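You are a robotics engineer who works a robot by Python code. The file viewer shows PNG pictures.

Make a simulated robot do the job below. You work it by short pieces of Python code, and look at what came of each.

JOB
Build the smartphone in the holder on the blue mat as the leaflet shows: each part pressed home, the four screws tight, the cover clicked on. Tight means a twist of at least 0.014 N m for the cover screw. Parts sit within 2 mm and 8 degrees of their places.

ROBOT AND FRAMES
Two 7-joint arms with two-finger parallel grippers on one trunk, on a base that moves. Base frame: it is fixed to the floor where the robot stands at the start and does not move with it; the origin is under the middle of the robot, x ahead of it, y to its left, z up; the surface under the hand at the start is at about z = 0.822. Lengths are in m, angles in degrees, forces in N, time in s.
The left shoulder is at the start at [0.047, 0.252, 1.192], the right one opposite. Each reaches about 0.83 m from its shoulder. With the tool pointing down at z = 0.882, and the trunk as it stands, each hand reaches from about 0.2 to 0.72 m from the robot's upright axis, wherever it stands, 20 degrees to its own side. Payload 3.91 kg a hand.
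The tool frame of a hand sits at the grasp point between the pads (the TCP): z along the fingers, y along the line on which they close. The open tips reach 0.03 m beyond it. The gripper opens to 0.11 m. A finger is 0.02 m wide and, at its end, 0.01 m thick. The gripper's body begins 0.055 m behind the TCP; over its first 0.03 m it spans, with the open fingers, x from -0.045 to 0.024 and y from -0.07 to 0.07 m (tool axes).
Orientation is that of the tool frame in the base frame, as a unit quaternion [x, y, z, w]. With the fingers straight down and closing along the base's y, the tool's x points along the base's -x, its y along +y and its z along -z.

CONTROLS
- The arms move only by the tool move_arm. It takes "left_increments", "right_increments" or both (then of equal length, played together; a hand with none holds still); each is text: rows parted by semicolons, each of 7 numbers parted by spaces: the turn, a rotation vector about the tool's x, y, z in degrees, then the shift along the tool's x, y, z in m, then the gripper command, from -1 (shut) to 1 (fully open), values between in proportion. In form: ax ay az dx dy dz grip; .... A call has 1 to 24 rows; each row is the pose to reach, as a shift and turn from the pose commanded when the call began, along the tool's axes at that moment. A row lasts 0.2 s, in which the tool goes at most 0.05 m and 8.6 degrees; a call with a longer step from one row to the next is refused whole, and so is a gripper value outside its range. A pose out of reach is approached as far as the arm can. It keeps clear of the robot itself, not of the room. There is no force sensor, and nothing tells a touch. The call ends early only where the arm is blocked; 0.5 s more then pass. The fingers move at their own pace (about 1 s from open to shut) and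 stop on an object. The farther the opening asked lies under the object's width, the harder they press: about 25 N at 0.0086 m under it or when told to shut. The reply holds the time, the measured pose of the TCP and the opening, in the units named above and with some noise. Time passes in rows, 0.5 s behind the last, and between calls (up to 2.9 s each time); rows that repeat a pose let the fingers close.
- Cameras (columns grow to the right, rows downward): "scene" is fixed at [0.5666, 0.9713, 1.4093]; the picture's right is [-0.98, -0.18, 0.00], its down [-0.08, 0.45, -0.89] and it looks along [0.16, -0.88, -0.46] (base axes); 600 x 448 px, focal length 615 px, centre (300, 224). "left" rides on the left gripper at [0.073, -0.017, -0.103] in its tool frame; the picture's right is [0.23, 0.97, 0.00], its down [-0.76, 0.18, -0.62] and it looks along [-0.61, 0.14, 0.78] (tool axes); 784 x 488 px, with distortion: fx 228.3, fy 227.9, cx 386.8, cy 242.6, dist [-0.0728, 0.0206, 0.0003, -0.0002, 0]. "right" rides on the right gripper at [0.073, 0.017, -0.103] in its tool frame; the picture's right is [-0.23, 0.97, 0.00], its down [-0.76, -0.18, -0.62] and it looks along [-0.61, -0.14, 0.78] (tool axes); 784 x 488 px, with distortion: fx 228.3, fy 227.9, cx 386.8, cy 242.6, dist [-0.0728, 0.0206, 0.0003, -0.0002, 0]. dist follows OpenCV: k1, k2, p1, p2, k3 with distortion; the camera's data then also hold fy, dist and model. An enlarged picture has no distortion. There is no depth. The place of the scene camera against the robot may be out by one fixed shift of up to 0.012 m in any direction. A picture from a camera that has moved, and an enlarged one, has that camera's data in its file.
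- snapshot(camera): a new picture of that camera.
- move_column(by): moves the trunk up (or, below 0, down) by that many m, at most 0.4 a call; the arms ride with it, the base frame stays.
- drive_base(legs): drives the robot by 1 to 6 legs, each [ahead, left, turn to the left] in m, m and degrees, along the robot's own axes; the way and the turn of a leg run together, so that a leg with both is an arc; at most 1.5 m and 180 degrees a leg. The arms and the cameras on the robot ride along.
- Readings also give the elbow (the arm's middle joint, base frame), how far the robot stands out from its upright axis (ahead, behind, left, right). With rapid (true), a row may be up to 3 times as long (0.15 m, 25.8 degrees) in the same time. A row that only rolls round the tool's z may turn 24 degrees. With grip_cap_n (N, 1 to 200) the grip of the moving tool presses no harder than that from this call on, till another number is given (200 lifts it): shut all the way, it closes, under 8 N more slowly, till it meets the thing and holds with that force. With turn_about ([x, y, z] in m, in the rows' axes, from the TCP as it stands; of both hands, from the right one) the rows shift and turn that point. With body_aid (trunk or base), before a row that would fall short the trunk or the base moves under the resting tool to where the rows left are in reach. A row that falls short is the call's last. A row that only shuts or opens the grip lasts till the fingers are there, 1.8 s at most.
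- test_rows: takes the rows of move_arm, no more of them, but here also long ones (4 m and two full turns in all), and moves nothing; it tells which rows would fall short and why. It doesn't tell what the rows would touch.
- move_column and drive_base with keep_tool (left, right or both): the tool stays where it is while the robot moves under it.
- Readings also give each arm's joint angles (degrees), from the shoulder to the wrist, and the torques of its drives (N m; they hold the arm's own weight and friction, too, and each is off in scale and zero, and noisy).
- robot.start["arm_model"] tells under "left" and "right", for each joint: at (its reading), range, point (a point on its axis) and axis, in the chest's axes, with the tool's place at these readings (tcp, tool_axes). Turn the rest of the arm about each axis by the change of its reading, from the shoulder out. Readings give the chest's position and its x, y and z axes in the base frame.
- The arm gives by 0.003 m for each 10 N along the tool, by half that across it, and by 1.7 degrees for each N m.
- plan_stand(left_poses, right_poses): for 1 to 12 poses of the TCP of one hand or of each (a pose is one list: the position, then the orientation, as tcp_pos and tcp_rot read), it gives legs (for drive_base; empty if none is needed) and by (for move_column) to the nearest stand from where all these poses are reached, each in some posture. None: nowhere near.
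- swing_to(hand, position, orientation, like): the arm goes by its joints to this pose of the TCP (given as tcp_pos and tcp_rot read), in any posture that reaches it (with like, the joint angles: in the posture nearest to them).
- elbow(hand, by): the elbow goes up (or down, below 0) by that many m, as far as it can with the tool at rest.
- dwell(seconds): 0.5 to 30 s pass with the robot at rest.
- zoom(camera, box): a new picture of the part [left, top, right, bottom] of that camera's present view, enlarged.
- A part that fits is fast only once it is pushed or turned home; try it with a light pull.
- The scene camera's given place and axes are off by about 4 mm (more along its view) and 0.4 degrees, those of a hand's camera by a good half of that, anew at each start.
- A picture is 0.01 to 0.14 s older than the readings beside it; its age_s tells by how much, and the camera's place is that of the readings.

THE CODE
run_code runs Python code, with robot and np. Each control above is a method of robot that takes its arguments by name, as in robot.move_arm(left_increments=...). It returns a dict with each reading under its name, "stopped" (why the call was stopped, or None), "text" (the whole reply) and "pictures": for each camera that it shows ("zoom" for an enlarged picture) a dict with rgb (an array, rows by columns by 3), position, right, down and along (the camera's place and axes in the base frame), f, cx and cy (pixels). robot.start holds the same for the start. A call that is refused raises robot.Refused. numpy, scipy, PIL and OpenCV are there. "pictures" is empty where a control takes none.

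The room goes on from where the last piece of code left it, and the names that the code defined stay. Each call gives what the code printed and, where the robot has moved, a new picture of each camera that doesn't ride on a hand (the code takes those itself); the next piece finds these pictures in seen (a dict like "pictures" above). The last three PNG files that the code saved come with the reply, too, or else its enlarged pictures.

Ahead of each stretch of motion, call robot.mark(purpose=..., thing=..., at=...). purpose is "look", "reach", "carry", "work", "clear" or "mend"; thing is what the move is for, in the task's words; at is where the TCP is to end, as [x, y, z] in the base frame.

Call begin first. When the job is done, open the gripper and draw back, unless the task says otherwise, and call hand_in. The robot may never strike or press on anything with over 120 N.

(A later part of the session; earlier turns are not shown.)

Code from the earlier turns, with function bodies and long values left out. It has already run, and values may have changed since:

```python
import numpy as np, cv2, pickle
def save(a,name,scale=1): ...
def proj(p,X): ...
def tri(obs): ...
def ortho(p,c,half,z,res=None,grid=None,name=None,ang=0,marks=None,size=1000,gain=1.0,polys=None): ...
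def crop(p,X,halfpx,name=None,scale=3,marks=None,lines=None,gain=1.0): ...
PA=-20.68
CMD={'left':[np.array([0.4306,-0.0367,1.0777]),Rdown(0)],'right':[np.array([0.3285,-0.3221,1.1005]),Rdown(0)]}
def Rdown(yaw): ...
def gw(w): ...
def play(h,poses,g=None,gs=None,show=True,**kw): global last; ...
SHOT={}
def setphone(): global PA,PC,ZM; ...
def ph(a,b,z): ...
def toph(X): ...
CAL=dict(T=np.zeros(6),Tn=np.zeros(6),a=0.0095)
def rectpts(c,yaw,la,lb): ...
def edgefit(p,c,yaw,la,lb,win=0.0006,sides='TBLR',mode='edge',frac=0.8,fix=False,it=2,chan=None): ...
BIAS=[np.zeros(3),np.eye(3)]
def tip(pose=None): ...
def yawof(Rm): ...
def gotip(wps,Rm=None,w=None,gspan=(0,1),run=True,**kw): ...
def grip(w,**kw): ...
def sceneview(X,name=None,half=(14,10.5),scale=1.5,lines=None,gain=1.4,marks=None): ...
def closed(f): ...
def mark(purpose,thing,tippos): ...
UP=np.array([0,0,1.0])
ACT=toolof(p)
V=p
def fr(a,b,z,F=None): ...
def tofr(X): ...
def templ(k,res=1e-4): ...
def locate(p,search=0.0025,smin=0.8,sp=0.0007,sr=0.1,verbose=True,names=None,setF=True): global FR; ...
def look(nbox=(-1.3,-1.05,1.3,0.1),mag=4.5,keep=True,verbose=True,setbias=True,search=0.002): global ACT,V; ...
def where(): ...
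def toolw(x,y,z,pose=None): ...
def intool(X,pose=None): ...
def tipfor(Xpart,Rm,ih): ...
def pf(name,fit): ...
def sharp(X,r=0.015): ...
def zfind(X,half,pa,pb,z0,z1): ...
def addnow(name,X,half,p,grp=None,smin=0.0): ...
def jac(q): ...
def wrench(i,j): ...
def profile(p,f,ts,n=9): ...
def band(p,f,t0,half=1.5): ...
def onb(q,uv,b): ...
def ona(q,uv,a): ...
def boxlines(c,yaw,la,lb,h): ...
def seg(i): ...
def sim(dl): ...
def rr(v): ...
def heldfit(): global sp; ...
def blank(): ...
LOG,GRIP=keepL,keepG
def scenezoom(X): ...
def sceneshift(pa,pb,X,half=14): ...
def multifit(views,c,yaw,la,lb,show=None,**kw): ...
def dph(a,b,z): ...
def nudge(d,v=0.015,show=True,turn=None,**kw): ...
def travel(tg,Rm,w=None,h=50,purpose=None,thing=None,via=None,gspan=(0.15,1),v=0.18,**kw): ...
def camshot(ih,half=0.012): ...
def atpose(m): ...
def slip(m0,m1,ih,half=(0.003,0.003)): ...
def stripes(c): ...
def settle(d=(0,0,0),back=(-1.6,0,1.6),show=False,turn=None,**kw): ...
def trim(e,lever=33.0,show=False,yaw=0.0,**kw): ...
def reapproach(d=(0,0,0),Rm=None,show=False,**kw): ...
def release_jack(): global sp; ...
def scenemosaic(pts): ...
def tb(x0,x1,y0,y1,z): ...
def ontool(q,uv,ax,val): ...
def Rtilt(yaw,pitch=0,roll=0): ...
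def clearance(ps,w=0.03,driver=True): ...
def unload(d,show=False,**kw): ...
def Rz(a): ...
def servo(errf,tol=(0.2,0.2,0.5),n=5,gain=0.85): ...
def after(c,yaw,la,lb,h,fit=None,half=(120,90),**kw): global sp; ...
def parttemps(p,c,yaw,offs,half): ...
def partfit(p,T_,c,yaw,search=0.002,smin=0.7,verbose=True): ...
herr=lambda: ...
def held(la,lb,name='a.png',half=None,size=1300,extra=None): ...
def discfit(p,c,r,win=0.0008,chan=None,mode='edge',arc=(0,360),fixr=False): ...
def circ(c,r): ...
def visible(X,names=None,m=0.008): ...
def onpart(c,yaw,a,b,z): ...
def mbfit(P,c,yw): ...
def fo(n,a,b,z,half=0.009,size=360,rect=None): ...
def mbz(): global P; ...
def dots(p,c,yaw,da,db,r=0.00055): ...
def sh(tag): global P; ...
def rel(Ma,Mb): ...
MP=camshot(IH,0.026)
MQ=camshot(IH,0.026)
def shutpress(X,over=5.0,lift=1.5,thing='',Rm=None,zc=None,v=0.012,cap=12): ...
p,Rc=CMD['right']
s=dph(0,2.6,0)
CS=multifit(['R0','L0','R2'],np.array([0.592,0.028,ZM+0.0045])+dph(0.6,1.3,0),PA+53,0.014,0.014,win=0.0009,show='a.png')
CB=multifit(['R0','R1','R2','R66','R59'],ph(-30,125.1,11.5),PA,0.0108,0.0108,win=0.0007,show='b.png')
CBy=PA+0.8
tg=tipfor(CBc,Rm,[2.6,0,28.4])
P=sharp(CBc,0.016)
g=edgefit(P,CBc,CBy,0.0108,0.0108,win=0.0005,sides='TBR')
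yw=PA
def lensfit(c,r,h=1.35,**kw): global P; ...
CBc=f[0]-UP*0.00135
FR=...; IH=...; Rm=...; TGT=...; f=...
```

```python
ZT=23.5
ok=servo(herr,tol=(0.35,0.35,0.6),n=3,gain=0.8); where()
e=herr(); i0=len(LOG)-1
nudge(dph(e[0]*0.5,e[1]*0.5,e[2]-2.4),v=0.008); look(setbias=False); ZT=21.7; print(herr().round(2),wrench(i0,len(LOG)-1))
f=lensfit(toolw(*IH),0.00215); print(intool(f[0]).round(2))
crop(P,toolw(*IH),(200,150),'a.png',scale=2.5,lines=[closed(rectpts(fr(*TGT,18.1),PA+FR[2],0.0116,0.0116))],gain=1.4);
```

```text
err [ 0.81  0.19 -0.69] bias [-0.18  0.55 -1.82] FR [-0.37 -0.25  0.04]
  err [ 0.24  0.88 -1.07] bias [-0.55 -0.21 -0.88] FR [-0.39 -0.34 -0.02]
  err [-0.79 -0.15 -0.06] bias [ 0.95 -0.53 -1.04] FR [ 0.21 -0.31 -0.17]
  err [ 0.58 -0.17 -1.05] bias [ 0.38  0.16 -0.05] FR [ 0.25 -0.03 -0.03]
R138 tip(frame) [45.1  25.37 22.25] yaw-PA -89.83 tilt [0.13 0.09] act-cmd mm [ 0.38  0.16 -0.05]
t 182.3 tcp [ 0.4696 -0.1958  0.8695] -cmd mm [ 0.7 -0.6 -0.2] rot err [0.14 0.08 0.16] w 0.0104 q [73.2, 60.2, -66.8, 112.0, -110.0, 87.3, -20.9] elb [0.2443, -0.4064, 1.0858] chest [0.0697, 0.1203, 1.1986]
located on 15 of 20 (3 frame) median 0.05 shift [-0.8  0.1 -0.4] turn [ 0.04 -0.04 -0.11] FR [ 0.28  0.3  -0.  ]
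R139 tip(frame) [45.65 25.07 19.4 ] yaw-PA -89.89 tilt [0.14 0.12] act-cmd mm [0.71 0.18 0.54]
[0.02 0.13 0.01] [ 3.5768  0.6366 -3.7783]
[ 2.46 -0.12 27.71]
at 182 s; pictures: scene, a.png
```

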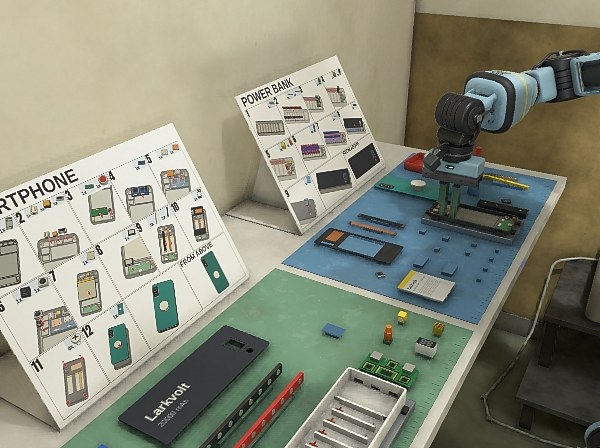

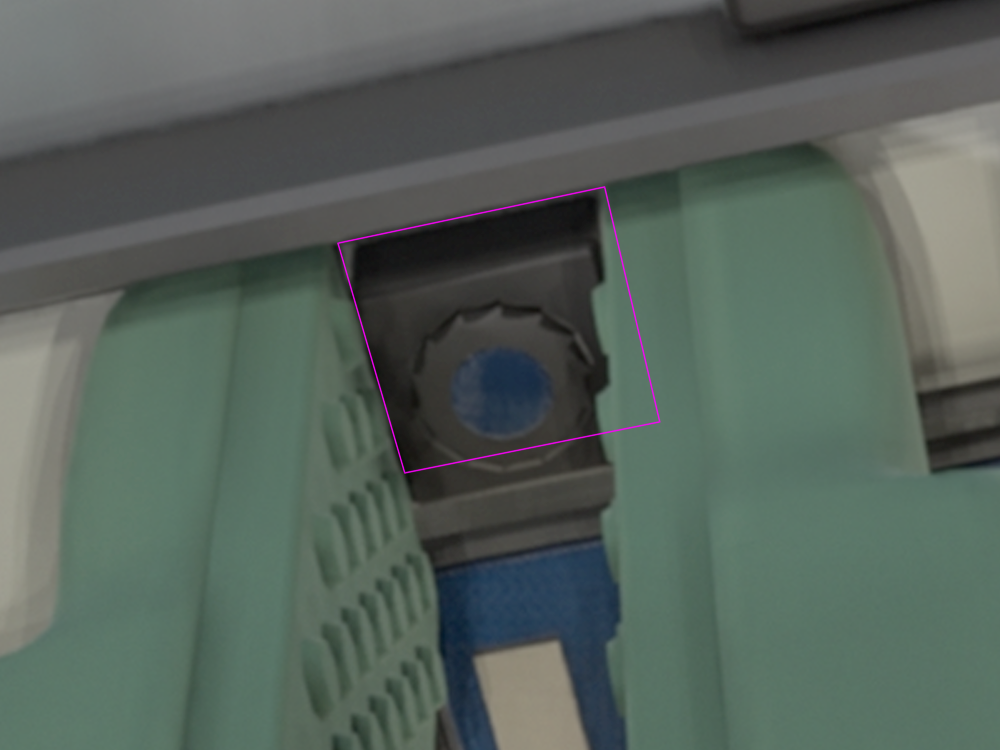

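```python
def presspull(thing,refs,over=4.5,pull=2.6,half=0.026,cap=15):
    "presses the held part home, then pulls lightly; tells how far the tool rose and how the frame moved against it"
    global MP,MQ
    mark('work',thing,tip()); dz=(ACT[0]-CMD['right'][0])[2]*1000
    nudge(dph(0,0,-over+max(dz,0)),v=0.014,grip_cap_n=cap,show=False); look(setbias=False); z0=toph(tip())[2]; dz=(ACT[0]-CMD['right'][0])[2]*1000
    R_=[intool(x) for x in refs]; MP=camshot(IH,half)
    nudge(dph(0,0,dz+pull),v=0.014,grip_cap_n=5,show=False); look(setbias=False); MQ=camshot(IH,half)
    print('rose %.2f'%(toph(tip())[2]-z0),'part',slip(MP,MQ,IH,half=(0.003,0.003)),'frame',[(slip(MP,MQ,x,half=(0.0035,0.0035))[0].round(2).tolist(),slip(MP,MQ,x,half=(0.0035,0.0035))[1]) for x in R_])
presspull('black camera',[fr(42.5,11.5,18.8),fr(41.5,16,18.2)],pull=2.2)
crop(V,toolw(*IH),(150,112),'a.png',scale=3,gain=1.4);
```

```text
located on 17 of 20 (3 frame) median 0.06 shift [-0.6 -1.  -0.3] turn [-0.01 -0.04 -0.03] FR [0.37 0.35 0.01]
R140 tip(frame) [45.64 25.05 19.  ] yaw-PA -89.87 tilt [0.21 0.  ] act-cmd mm [0.74 0.15 4.1 ]
located on 16 of 20 (3 frame) median 0.05 shift [ 0.8 -0.2 -0.1] turn [ 0.07 -0.11  0.06] FR [ 0.06  0.16 -0.  ]
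R141 tip(frame) [45.77 25.3  19.54] yaw-PA -89.87 tilt [0.15 0.13] act-cmd mm [ 0.65  0.29 -1.66]
rose 0.54 part (array([-0.018 ,  0.0117]), 0.99) frame [([0.06, 0.06], 1.0), ([0.04, 0.04], 0.99)]
at 184 s; pictures: scene, a.png
```

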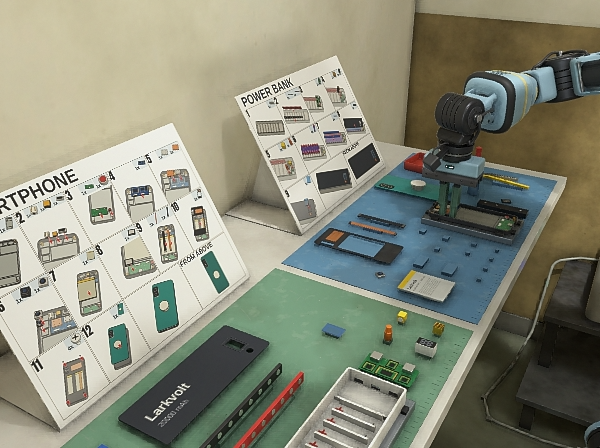

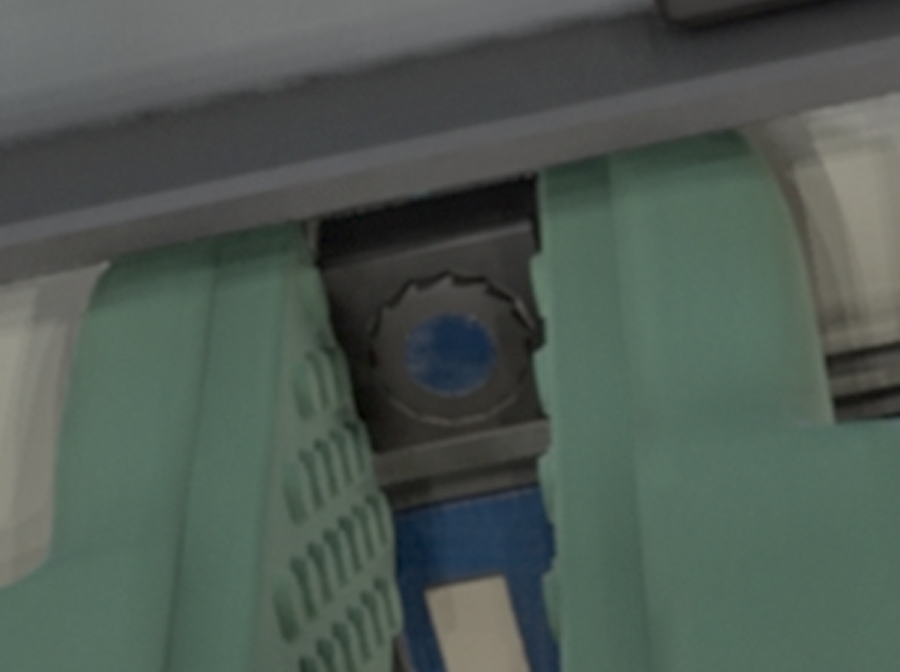

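```python
mark('clear','black camera',tip()+UP*0.01)
p,Rc=CMD['right']
play('right',[(p-UP*0.0012,Rc),(p-UP*0.0012,Rc),(p,Rc)],gs=[-1,gw(0.0155),gw(0.0155)],show=False)
CSc=ph(82.16,278.68,4.65); CSy=PA+52.43-90
Rm=Rdown(CSy); BIAS[0]=np.array([0.0004,0.0003,-0.0006])
tg=tipfor(CSc,Rm,[4.0,0,28.2]); mark('reach','silver camera',tg)
travel(tg+UP*0.007,Rm,w=0.024,h=42,gspan=(0.3,1)); look()
f=lensfit(CSc,0.0028); print(toph(f[0]).round(2),f[1:],intool(f[0]).round(2))
g=edgefit(P,f[0],CSy,0.0139,0.0139,win=0.0005,sides='TLR'); print(toph(g[0]).round(2),g[1]-PA,g[2:])
save(cv2.resize(V['rgb'],None,fx=0.6,fy=0.6),'b.png')
sceneview(fr(52,20,19),'a.png',half=(11,7),scale=2.2,lines=[closed(rectpts(fr(45.55,27.6,21.7),PA,0.011,0.011))]);
```

```text
t 188.1 tcp [0.5953 0.0257 0.8617] -cmd mm [0.6 0.2 0.5] rot err [-0.2   0.28  0.04] w 0.0242 q [87.6, 17.7, -77.2, 73.1, -112.3, 88.9, -68.4] elb [0.3916, -0.2016, 1.0712] chest [0.0692, 0.1205, 1.2004]
located on 8 of 9 (0 frame) median 0.04 shift [ 0.4 -0.2 -0.5] turn [-0.06 -0.04  0.  ] FR [ 0.06  0.16 -0.  ]
R142 tip(frame) [ 86.12 275.61  10.61] yaw-PA -37.56 tilt [-0.13  0.25] act-cmd mm [ 1.16 -0.38  0.16]
[ 82.22 278.66   4.65] (np.float64(0.0027432602186037896), np.float64(0.019496114973424367)) [ 4.9  -0.09 35.96]
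[ 82.34 278.79   4.65] -37.95824142869023 (np.float64(0.013901064103269094), np.float64(0.0142674549700097), np.float64(0.005169683304022919))
at 188 s; pictures: scene, b.png, a.png
```

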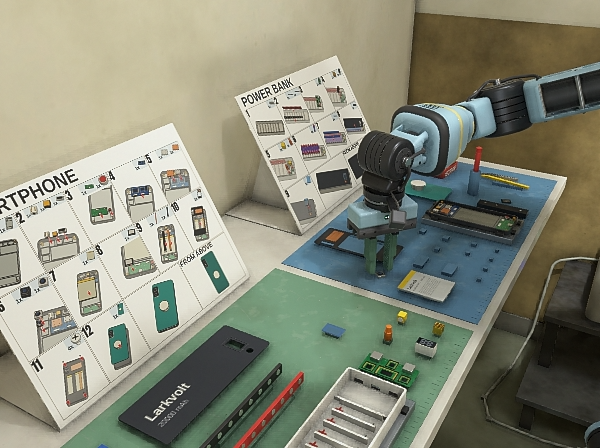

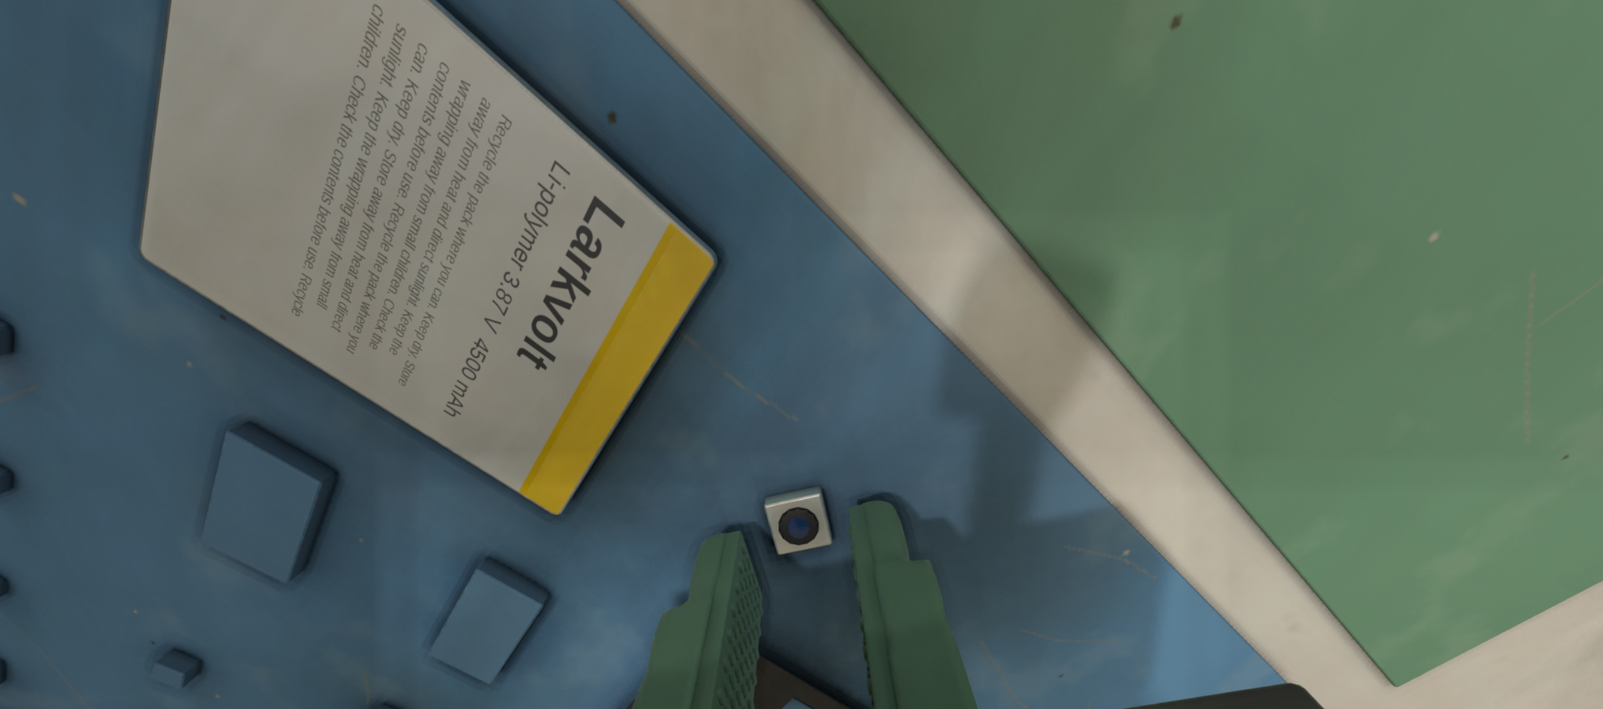

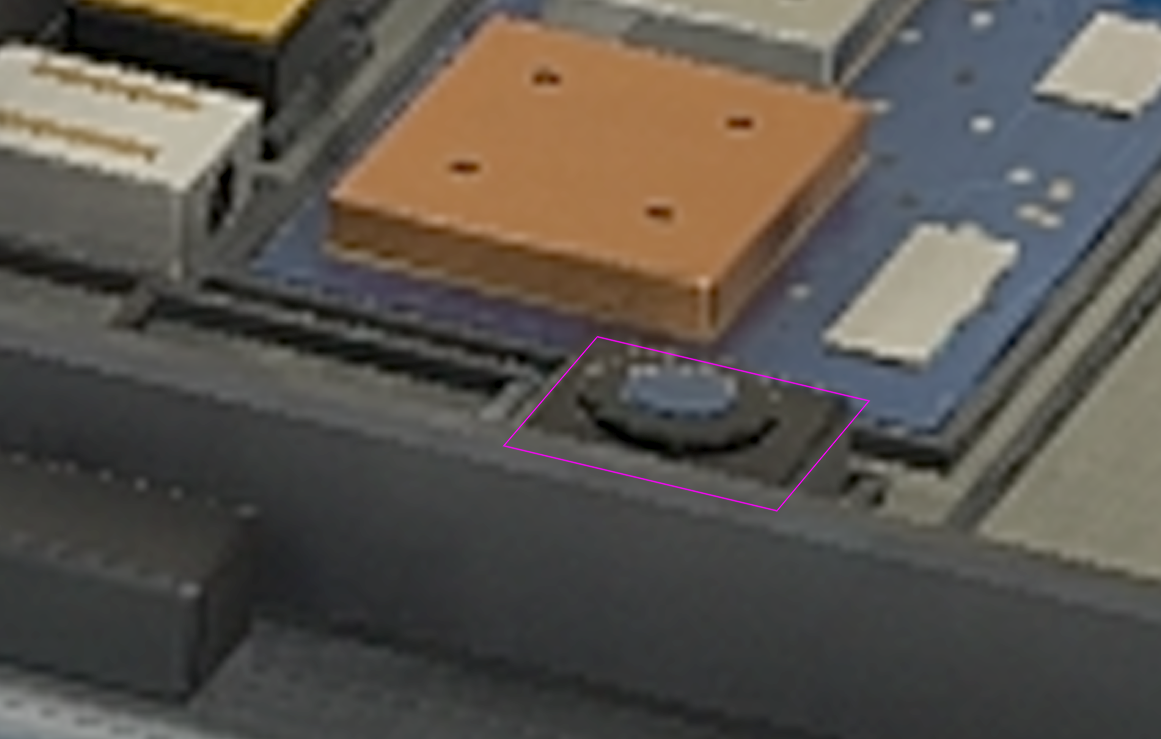

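```python
VB=V; PBAT=sharp(ph(0,280,11),0.05)
CSc=f[0]; Rm=Rdown(PA-37.7)
gotip([tipfor(CSc,Rm,[4.3,0,28.3])],Rm,v=0.03,acc=0.08); look(); print(intool(CSc).round(2))
if intool(CSc)[2]>28.6: nudge(UP*(28.35-intool(CSc)[2])/1000); look()
if 27.4<intool(CSc)[2]<28.7:
    grip(None,grip_cap_n=6); look()
    q=intool(CSc); c=toolw(q[0],0,q[2]); f=lensfit(c,0.00275); IH=intool(f[0]); DY=90; print(IH.round(2),f[1:]); M0=camshot(IH)
    TGT=(61.5,27.62); ZT=24.4+30-IH[2]
    Rm=Rdown(PA-DY); BIAS[0]=np.array([0.0003,0.0002,-0.0008])
    mark('carry','silver camera',tipfor(fr(*TGT,ZT),Rm,IH))
    travel(tipfor(fr(TGT[0],TGT[1]-0.3,ZT+1.3),Rm,IH),Rm,h=42); look()
    f=lensfit(toolw(*IH),0.00275); print(intool(f[0]).round(2),f[1:],herr().round(2))
    crop(P,toolw(*IH),(200,150),'a.png',scale=2.5,lines=[closed(rectpts(fr(*TGT,18.1),PA+FR[2],0.0146,0.0146)),closed(rectpts(toolw(*IH),yawof(ACT[1]),0.014,0.014))],gain=1.4)
```

```text
t 189.0 tcp [0.5941 0.0242 0.8538] -cmd mm [-0.1 -1.7  0.2] rot err [-0.05 -0.15  0.18] w 0.0242 q [86.9, 17.8, -77.6, 73.5, -113.2, 87.8, -68.0] elb [0.388, -0.2037, 1.0676] chest [0.0692, 0.1203, 1.2004]
located on 6 of 6 (0 frame) median 0.07 shift [ 0.6 -0.2  0.3] turn [ 0.   -0.12  0.05] FR [ 0.06  0.16 -0.  ]
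R143 tip(frame) [ 85.36 275.62   3.64] yaw-PA -37.64 tilt [-0.07 -0.45] act-cmd mm [ 0.65 -0.5   0.84]
[ 4.28  0.33 28.97]
t 189.5 tcp [0.5942 0.0252 0.853 ] -cmd mm [ 0.  -0.7  0. ] rot err [-0.1   0.01  0.18] w 0.0242 q [86.9, 17.8, -77.6, 73.3, -113.2, 87.7, -68.1] elb [0.388, -0.2037, 1.0676] chest [0.0692, 0.1204, 1.2004]
located on 6 of 6 (0 frame) median 0.08 shift [-1.2  0.1  0. ] turn [ 0.01 -0.08  0.04] FR [ 0.06  0.16 -0.  ]
R144 tip(frame) [ 85.44 275.43   2.33] yaw-PA -37.64 tilt [-0.01 -0.3 ] act-cmd mm [ 0.73 -0.74  0.15]
t 190.7 tcp [0.5941 0.0254 0.8526] -cmd mm [-0.1 -0.5 -0.4] rot err [-0.1   0.01  0.18] w 0.0138 q [86.8, 17.8, -77.7, 73.3, -113.2, 87.6, -68.1] elb [0.388, -0.2037, 1.0676] chest [0.0692, 0.1204, 1.2004]
located on 5 of 6 (0 frame) median 0.05 shift [-1.3  0.  -0. ] turn [-0.   -0.09  0.04] FR [ 0.06  0.16 -0.  ]
R145 tip(frame) [ 85.28 275.64   1.79] yaw-PA -37.62 tilt [-0.02 -0.32] act-cmd mm [ 0.66 -0.49 -0.39]
[ 4.   -0.17 27.12] (np.float64(0.0027563330540656544), np.float64(0.018206641045117808))
t 193.5 tcp [ 0.4841 -0.2032  0.878 ] -cmd mm [ 0.8 -0.7  0.7] rot err [-0.04  0.14 -0.06] w 0.0138 q [75.0, 59.6, -66.9, 108.8, -108.8, 88.0, -23.0] elb [0.2528, -0.4029, 1.0903] chest [0.0692, 0.1204, 1.2004]
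located on 18 of 20 (2 frame) median 0.05 shift [-1.  -0.4 -1.3] turn [-0.08 -0.01  0.06] FR [ 0.33  0.19 -0.11]
R146 tip(frame) [62.02 22.51 26.05] yaw-PA -90.20 tilt [-0.09  0.32] act-cmd mm [ 0.77 -0.84 -0.45]
[ 4.06 -0.18 27.12] (np.float64(0.0027375695818115196), np.float64(0.0198442225944717)) [-0.37  1.1  -1.64]
at 193 s; pictures: scene, a.png
```

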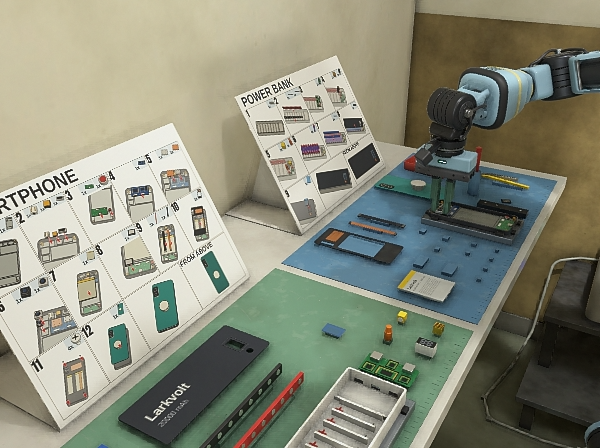

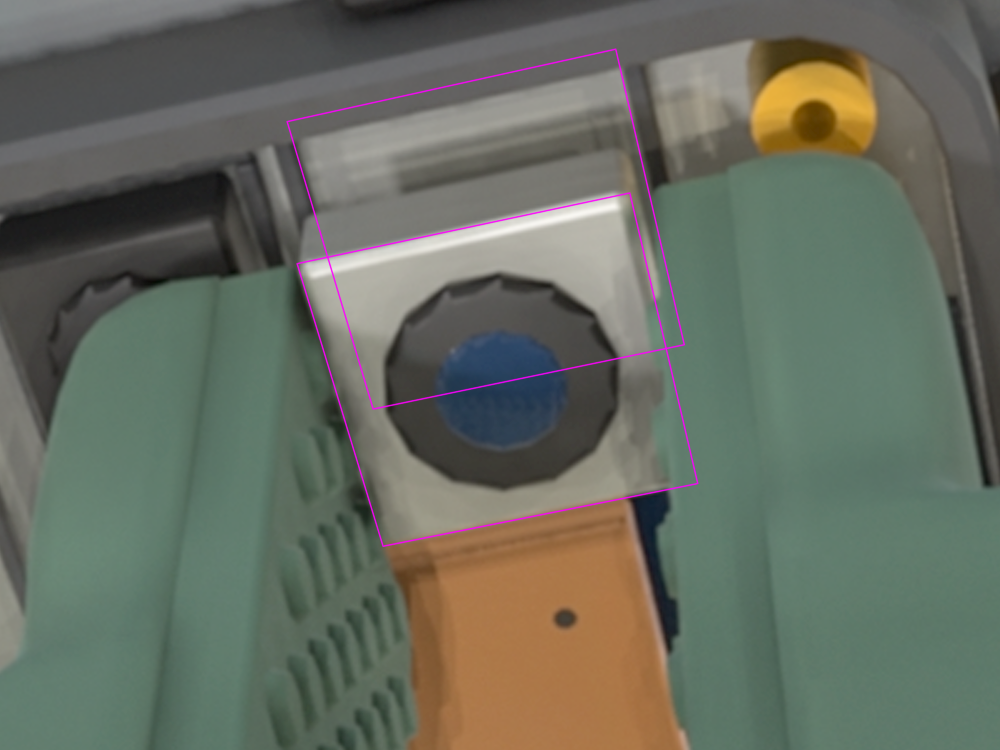

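```python
IH=np.array([4.06,-0.18,27.12]); ZT=27.1
ok=servo(herr,tol=(0.45,0.45,0.6),n=3,gain=0.75); where(); print(ok)
if ok:
    grip(0.0172); look()
    for z in (21.7,23.5):
        f=lensfit(fr(*TGT,z),0.00275); print(z,tofr(f[0]).round(2),f[1:])
    crop(P,fr(*TGT,22),(200,150),'a.png',scale=2.5,lines=[closed(rectpts(fr(*TGT,21.7),PA+FR[2],0.014,0.014))],gain=1.4)
    sceneview(fr(55,20,19),'b.png',half=(11,7),scale=2.2,lines=[closed(rectpts(fr(*TGT,21.7),PA,0.014,0.014))]);
else: blank()
```

```text
err [-0.36  1.04 -1.82] bias [ 0.77 -0.84 -0.45] FR [ 0.33  0.19 -0.11]
  err [ 0.68 -0.54 -0.13] bias [ 0.33  0.23 -0.77] FR [ 0.32  0.22 -0.14]
  err [-0.53 -0.06  0.02] bias [ 0.98 -0.16 -0.92] FR [ 0.35  0.2  -0.15]
  err [ 0.21  0.3  -0.21] bias [ 0.54 -0.25 -0.69] FR [ 0.35  0.28 -0.11]
R149 tip(frame) [61.45 23.25 24.44] yaw-PA -90.15 tilt [-0.12  0.29] act-cmd mm [ 0.54 -0.25 -0.69]
True
t 195.8 tcp [ 0.4838 -0.2018  0.8761] -cmd mm [0.5 0.3 0.2] rot err [-0.04  0.14  0.1 ] w 0.0167 q [74.8, 59.4, -67.0, 108.8, -109.1, 87.9, -22.9] elb [0.2525, -0.4053, 1.0885] chest [0.0692, 0.1204, 1.2004]
located on 16 of 18 (2 frame) median 0.07 shift [ 0.3 -0.4 -1.3] turn [ 0.02 -0.06 -0.1 ] FR [ 0.34  0.15 -0.17]
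R150 tip(frame) [61.35 23.46 24.42] yaw-PA -90.15 tilt [-0.11  0.27] act-cmd mm [ 0.46 -0.21 -0.71]
21.7 [61.11 27.23 21.7 ] (np.float64(0.002749785013279325), np.float64(0.0198846390798528))
23.5 [61.32 28.2  23.5 ] (np.float64(0.002708723061172964), np.float64(0.01990064017471163))
at 196 s; pictures: scene, a.png, b.png
```

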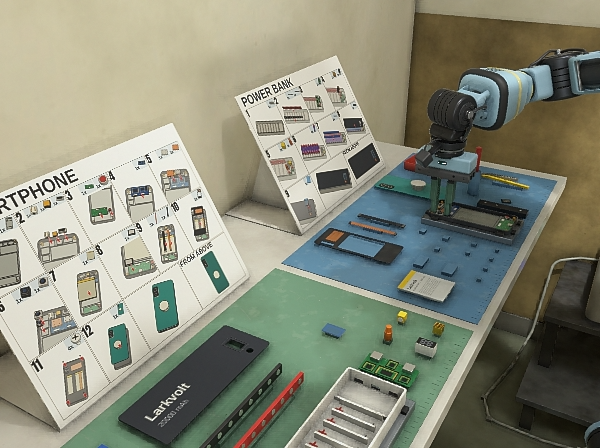

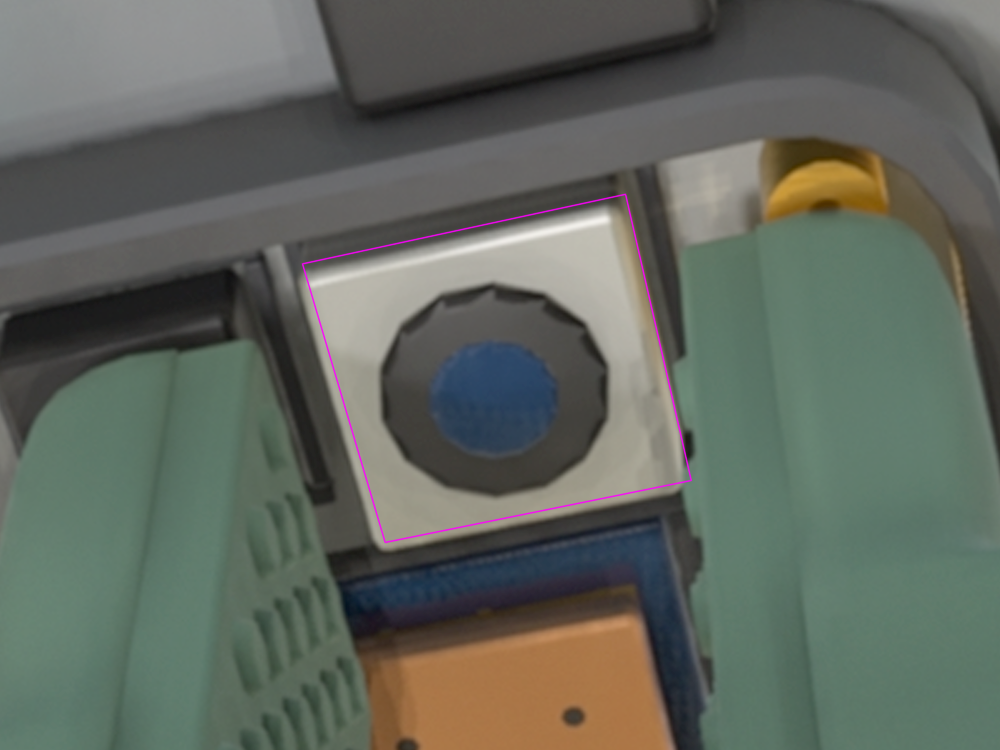

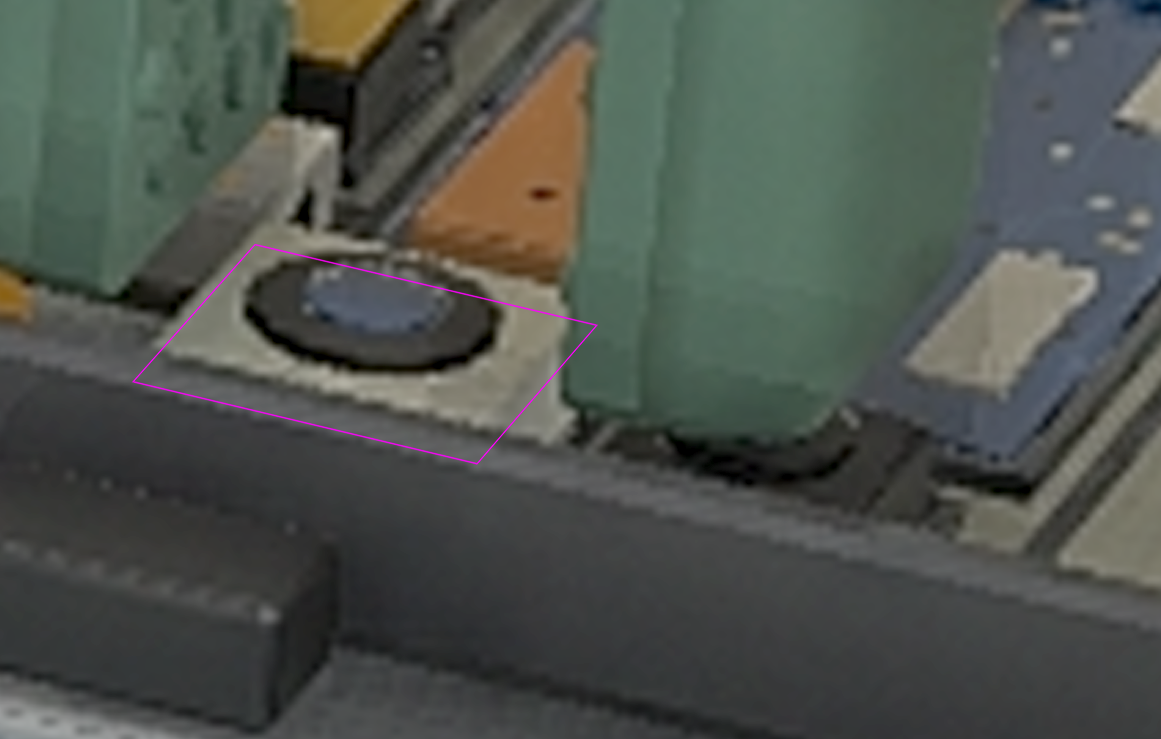

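```python
i0=len(LOG)-1
shutpress(fr(62.0,25.0,23.3),over=5,zc=27.0,thing='silver camera'); print(wrench(i0,len(LOG)-1))
BT=multifit(['R0','L0','R2',PBAT],ph(0,280,11),PA,0.082,0.066,win=0.002,show='a.png')
for n in ['R0','R1','L0','R2']:
    FRk=FR.copy(); FR=np.zeros(3); pf(n,edgefit(SHOT[n]['p'],ph(-6.3,0.12,17.35),PA,0.0833,0.0677,mode='line',win=0.0009)); FR=FRk
p=SHOT['R1']['p']; ortho(p,ph(-6,0,17.4),0.05,ZM+0.0174,size=1200,ang=PA,polys=[rectpts(ph(-6.3,0.12,17.4),PA,0.0833,0.0677)],name='b.png',gain=1.2);
```

```text
t 198.0 tcp [ 0.4858 -0.1998  0.8752] -cmd mm [1.3 1.1 5.4] rot err [-0.13  0.08  0.1 ] w 0.0 q [74.7, 58.9, -67.0, 108.3, -109.4, 87.7, -23.0] elb [0.2547, -0.4018, 1.0858] chest [0.0682, 0.1207, 1.2003]
located on 20 of 22 (3 frame) median 0.03 shift [-0.2 -1.4 -0.1] turn [ 0.05 -0.08 -0.03] FR [ 0.43  0.39 -0.03]
R151 tip(frame) [62.48 25.06 22.63] yaw-PA -90.15 tilt [-0.14  0.18] act-cmd mm [1.05 0.05 3.61]
[  3.8074   2.1886 -12.4037]
ph [ -1.74 279.78  11.38] yaw-PA [-0.06 -0.02  0.08 -0.05] size 81.34 x 65.33 miss [0.83 0.13 0.35 1.26]
R0 fr [-6.44  0.14 17.35] yaw-PA -0.06 size 83.56 x 67.91 res 0.011
R1 fr [-6.45  0.14 17.35] yaw-PA 0.01 size 83.60 x 67.81 res 0.019
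L0 fr [-6.48  0.08 17.35] yaw-PA -0.08 size 83.65 x 67.75 res 0.012
R2 fr [-6.51  0.21 17.35] yaw-PA -0.08 size 83.61 x 67.69 res 0.005
at 198 s; pictures: scene, a.png, b.png
```

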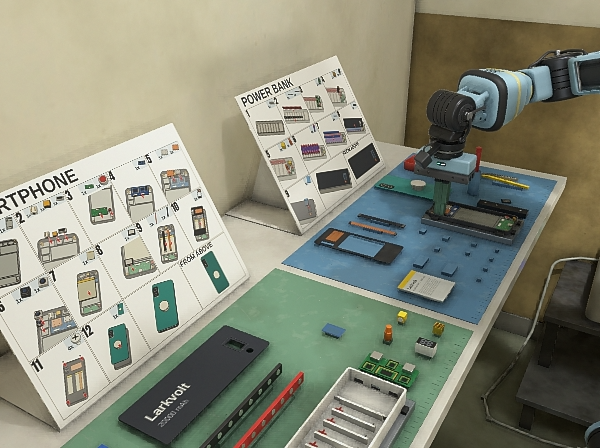

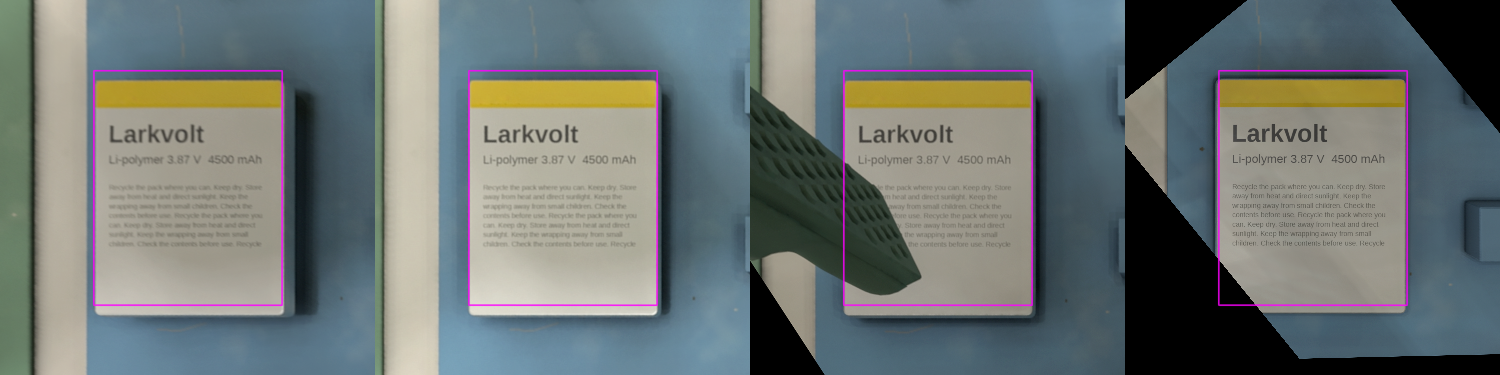

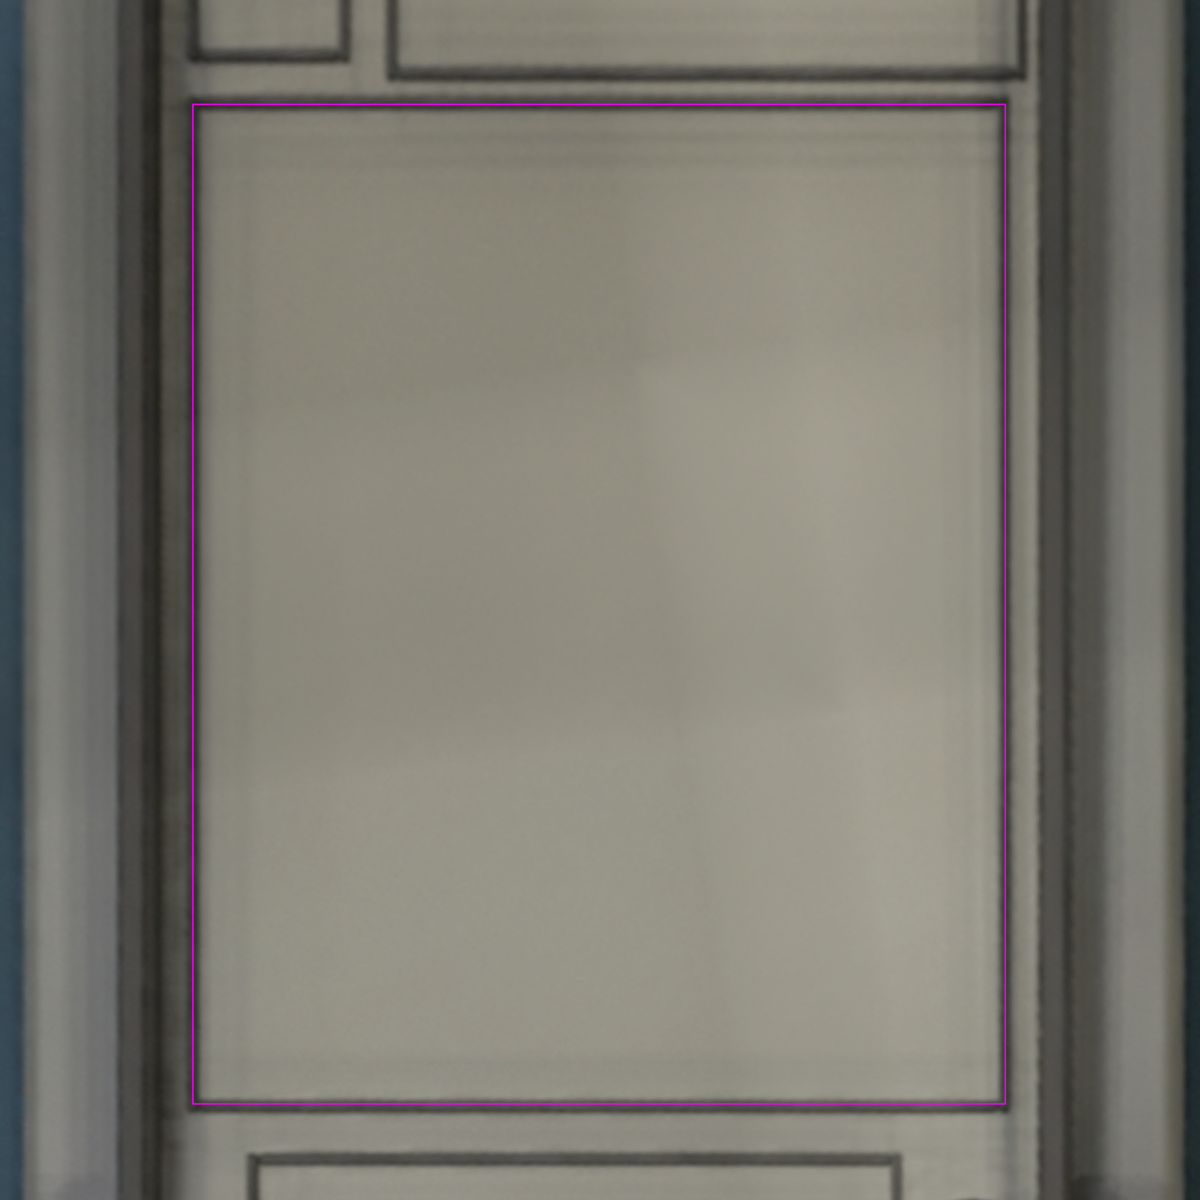

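```python
BT=multifit(['R0','L0','R2'],ph(-5,280,11.3),PA,0.0815,0.0655,win=0.001,show='a.png')
Y=multifit(['R0','L0','R2'],ph(31,280,11.4),PA,0.0095,0.0655,win=0.0012,chan=[1,0.3,-1.3])
BTc=np.r_[BT[0][:2],BT[0][2]]
Rm=Rdown(BT[1]-90); BIAS[0]=np.array([0.0005,0.0,-0.0005])
tg=tipfor(BTc,Rm,[0,0,28.3]); mark('reach','battery',tg)
unload(0.004)
travel(tg+UP*0.008,Rm,w=0.094,h=42,gspan=(0.2,1)); look()
save(cv2.resize(V['rgb'],None,fx=0.6,fy=0.6),'b.png')
P=sharp(BTc,0.05); g=edgefit(P,BTc,BT[1],0.0815,0.0655,win=0.001,sides='TBL',frac=0.9); print(toph(g[0]).round(2),g[1]-PA,g[2:])
ortho(P,BTc,0.052,BTc[2],size=1200,ang=PA,polys=[rectpts(BTc,BT[1],0.082,0.066)],gain=1.2,name='c.png');
```

```text
ph [ -4.93 279.98  10.73] yaw-PA [-0.02 -0.02 -0.  ] size 81.66 x 65.51 miss [0.   0.01 0.01]
ph [ 30.95 280.07  10.98] yaw-PA [0.04 0.03 0.  ] size 9.37 x 64.63 miss [0.02 0.04 0.03]
t 201.4 tcp [0.5122 0.0594 0.8693] -cmd mm [ 0.7 -1.8  1. ] rot err [-0.11  0.16 -0.03] w 0.0942 q [80.9, 19.5, -73.8, 93.3, -117.8, 96.4, -0.9] elb [0.3768, -0.216, 1.0368] chest [0.0689, 0.1192, 1.2]
located on 10 of 11 (0 frame) median 0.01 shift [ 0.5 -0.2 -1.2] turn [ 0.02  0.01 -0.05] FR [ 0.43  0.39 -0.03]
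R152 tip(frame) [ -4.61 278.67  17.76] yaw-PA -90.13 tilt [-0.14 -0.09] act-cmd mm [ 0.97 -1.11  0.22]
[ -4.84 280.03  10.73] -0.08771268810858857 (np.float64(0.08173290106592518), np.float64(0.06550398979126444), np.float64(0.015265196934441394))
at 201 s; pictures: scene, a.png, b.png, c.png
```

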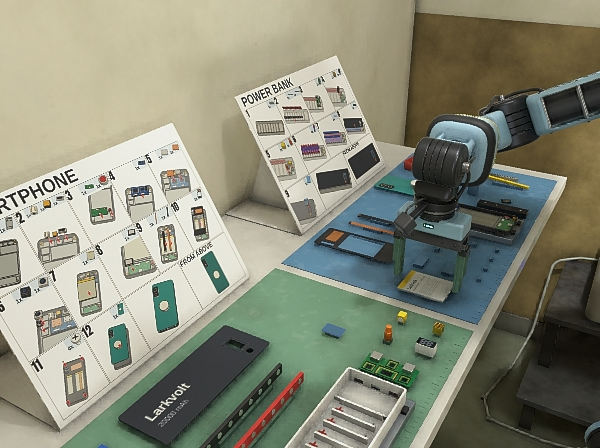

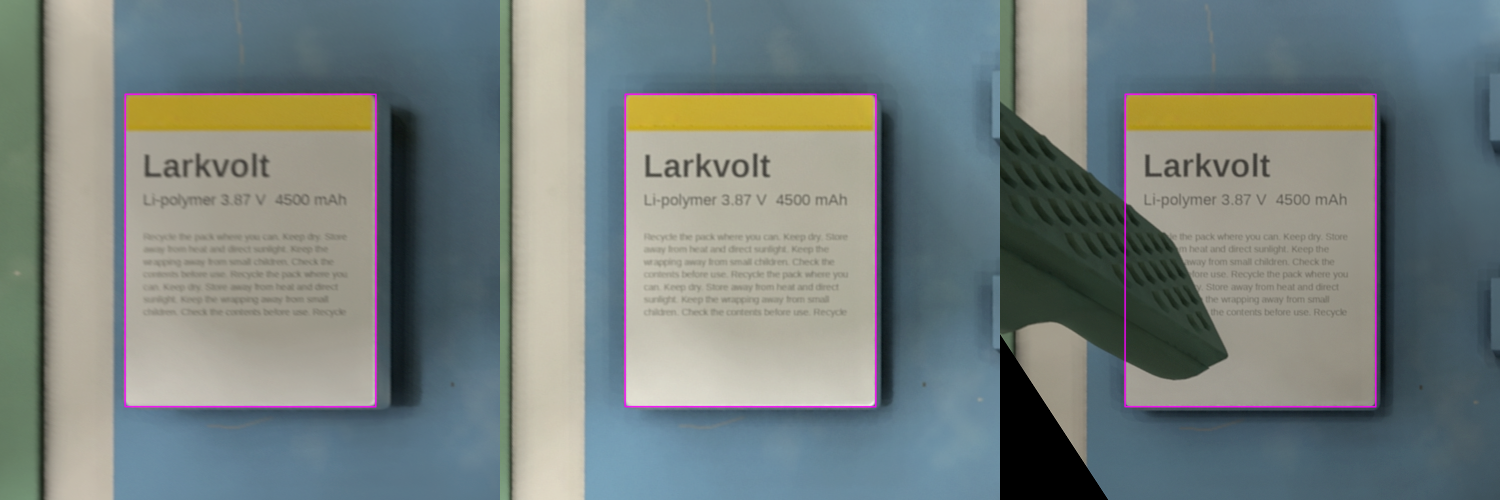

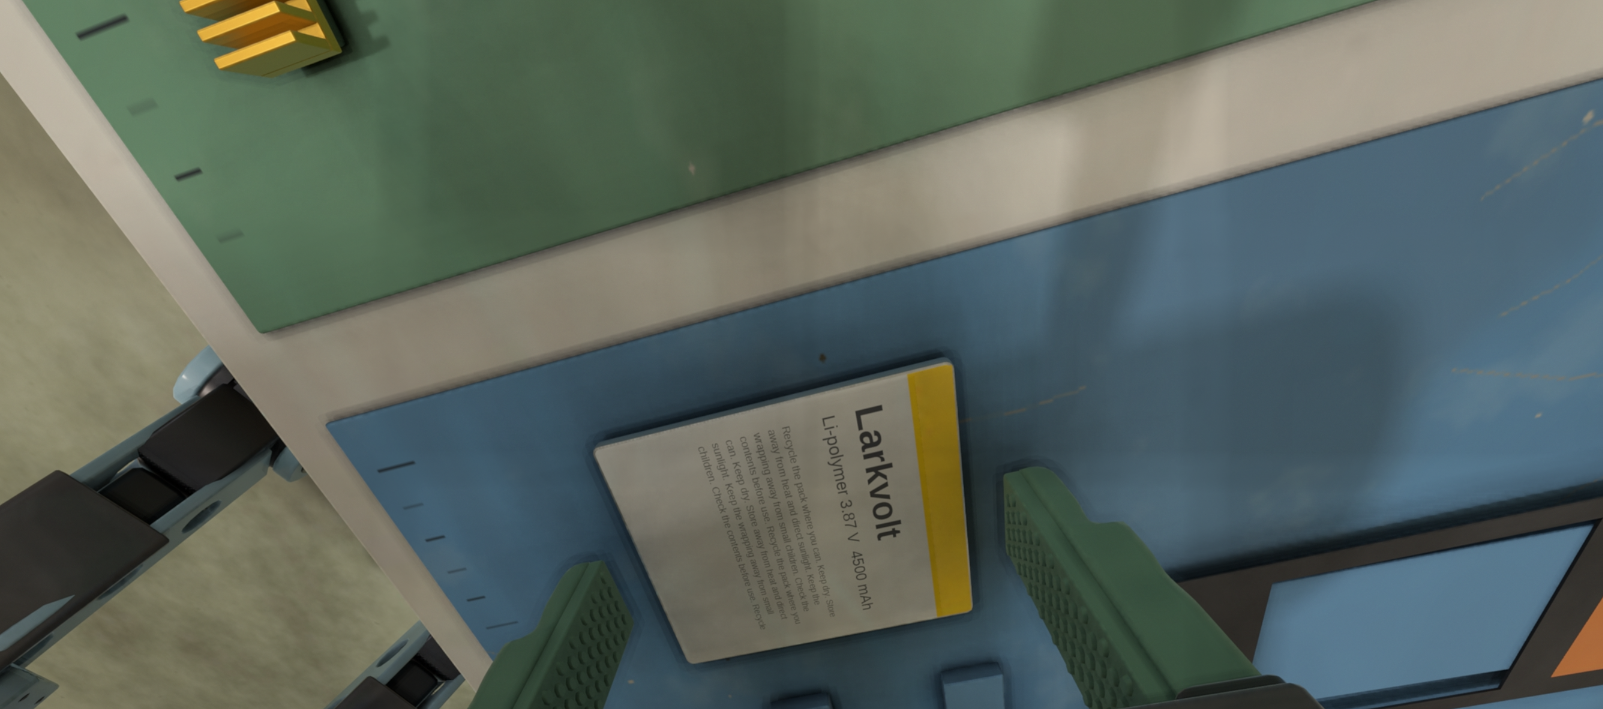

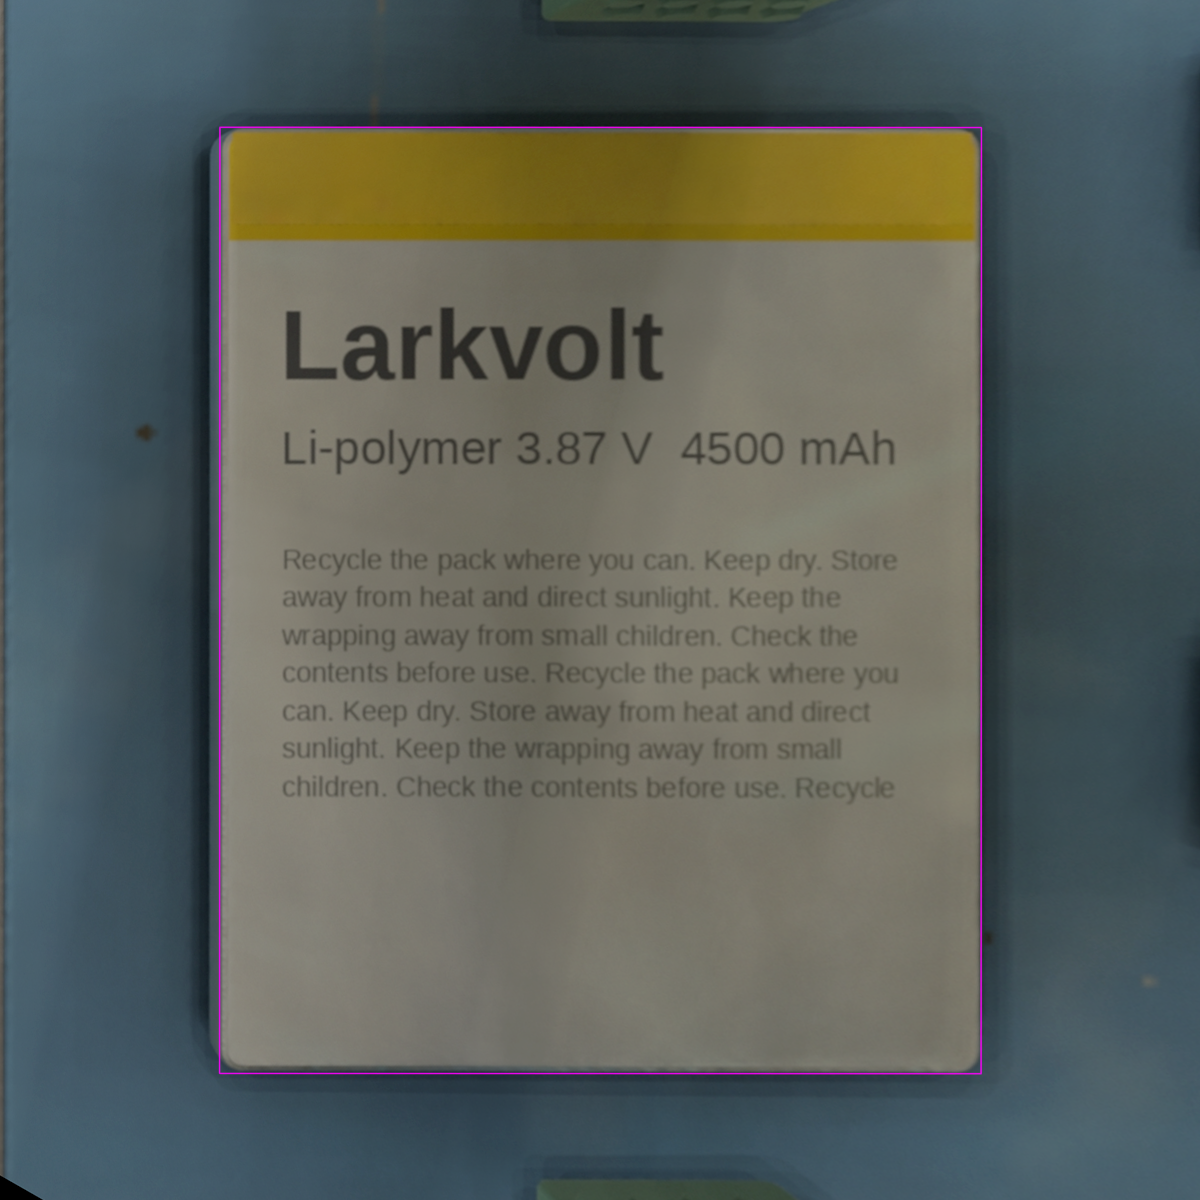

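```python
BTc=ph(-4.93,280.0,11.0); BTy=PA-0.03
BTT=parttemps(P,BTc,BTy,[(22,23,0),(22,-1,0),(13,-21,0),(-16,23,0),(-16,-21,0),(0,0,0),(31,29,0)],0.004)
Rm=Rdown(BTy-90)
gotip([tipfor(BTc,Rm,[0,0,28.35])],Rm,v=0.03,acc=0.08); look(); print(intool(BTc).round(2))
if intool(BTc)[2]>28.7: nudge(UP*(28.5-intool(BTc)[2])/1000); look()
if 27.4<intool(BTc)[2]<28.75:
    grip(None,grip_cap_n=12); look()
    P=sharp(BTc,0.05); r_=partfit(P,BTT,BTc,BTy); print(r_); IH=intool(r_[0]); DY=r_[1]-yawof(ACT[1]); print(IH.round(2),DY)
blank()
```

```text
t 202.6 tcp [0.5121 0.0609 0.8599] -cmd mm [ 1.  -1.5 -0. ] rot err [-0.22 -0.19 -0.13] w 0.0942 q [80.3, 19.3, -74.3, 92.6, -118.6, 95.4, -1.1] elb [0.3714, -0.2133, 1.0356] chest [0.0689, 0.1192, 1.2]
located on 6 of 7 (0 frame) median 0.04 shift [ 1.1 -0.1 -0.8] turn [ 0.03  0.03 -0.04] FR [ 0.43  0.39 -0.03]
R153 tip(frame) [ -4.8  279.82   9.28] yaw-PA -90.19 tilt [ 0.08 -0.13] act-cmd mm [ 1.66 -1.21  0.15]
[-0.21 -0.72 28.27]
t 203.8 tcp [0.5122 0.061  0.8599] -cmd mm [ 1.1 -1.4 -0. ] rot err [ 0.23 -0.02 -0.13] w 0.0813 q [80.2, 19.4, -74.1, 92.7, -118.4, 95.1, -1.3] elb [0.3745, -0.2135, 1.0346] chest [0.069, 0.1192, 1.2]
located on 8 of 9 (0 frame) median 0.01 shift [ 0.   0.2 -0.7] turn [-0.   -0.04 -0.  ] FR [ 0.43  0.39 -0.03]
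R154 tip(frame) [ -5.11 280.02   9.07] yaw-PA -90.15 tilt [ 0.31 -0.06] act-cmd mm [ 1.48 -1.03 -0.05]
part fr [ -5.25 279.56  11.  ] yaw-frame -0.07 n 7 res [-0.   -0.01  0.    0.03  0.    0.01  0.    0.   -0.02 -0.03  0.02  0.01 -0.01 -0.02]
(array([0.5123, 0.0611, 0.8318]), np.float64(-20.820696894652954), 7)
[-0.44 -0.14 28.07] 90.05063183357255
at 204 s; pictures: scene, none.png
```

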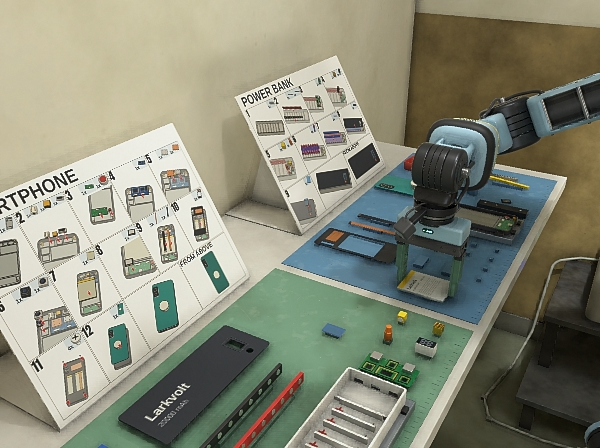

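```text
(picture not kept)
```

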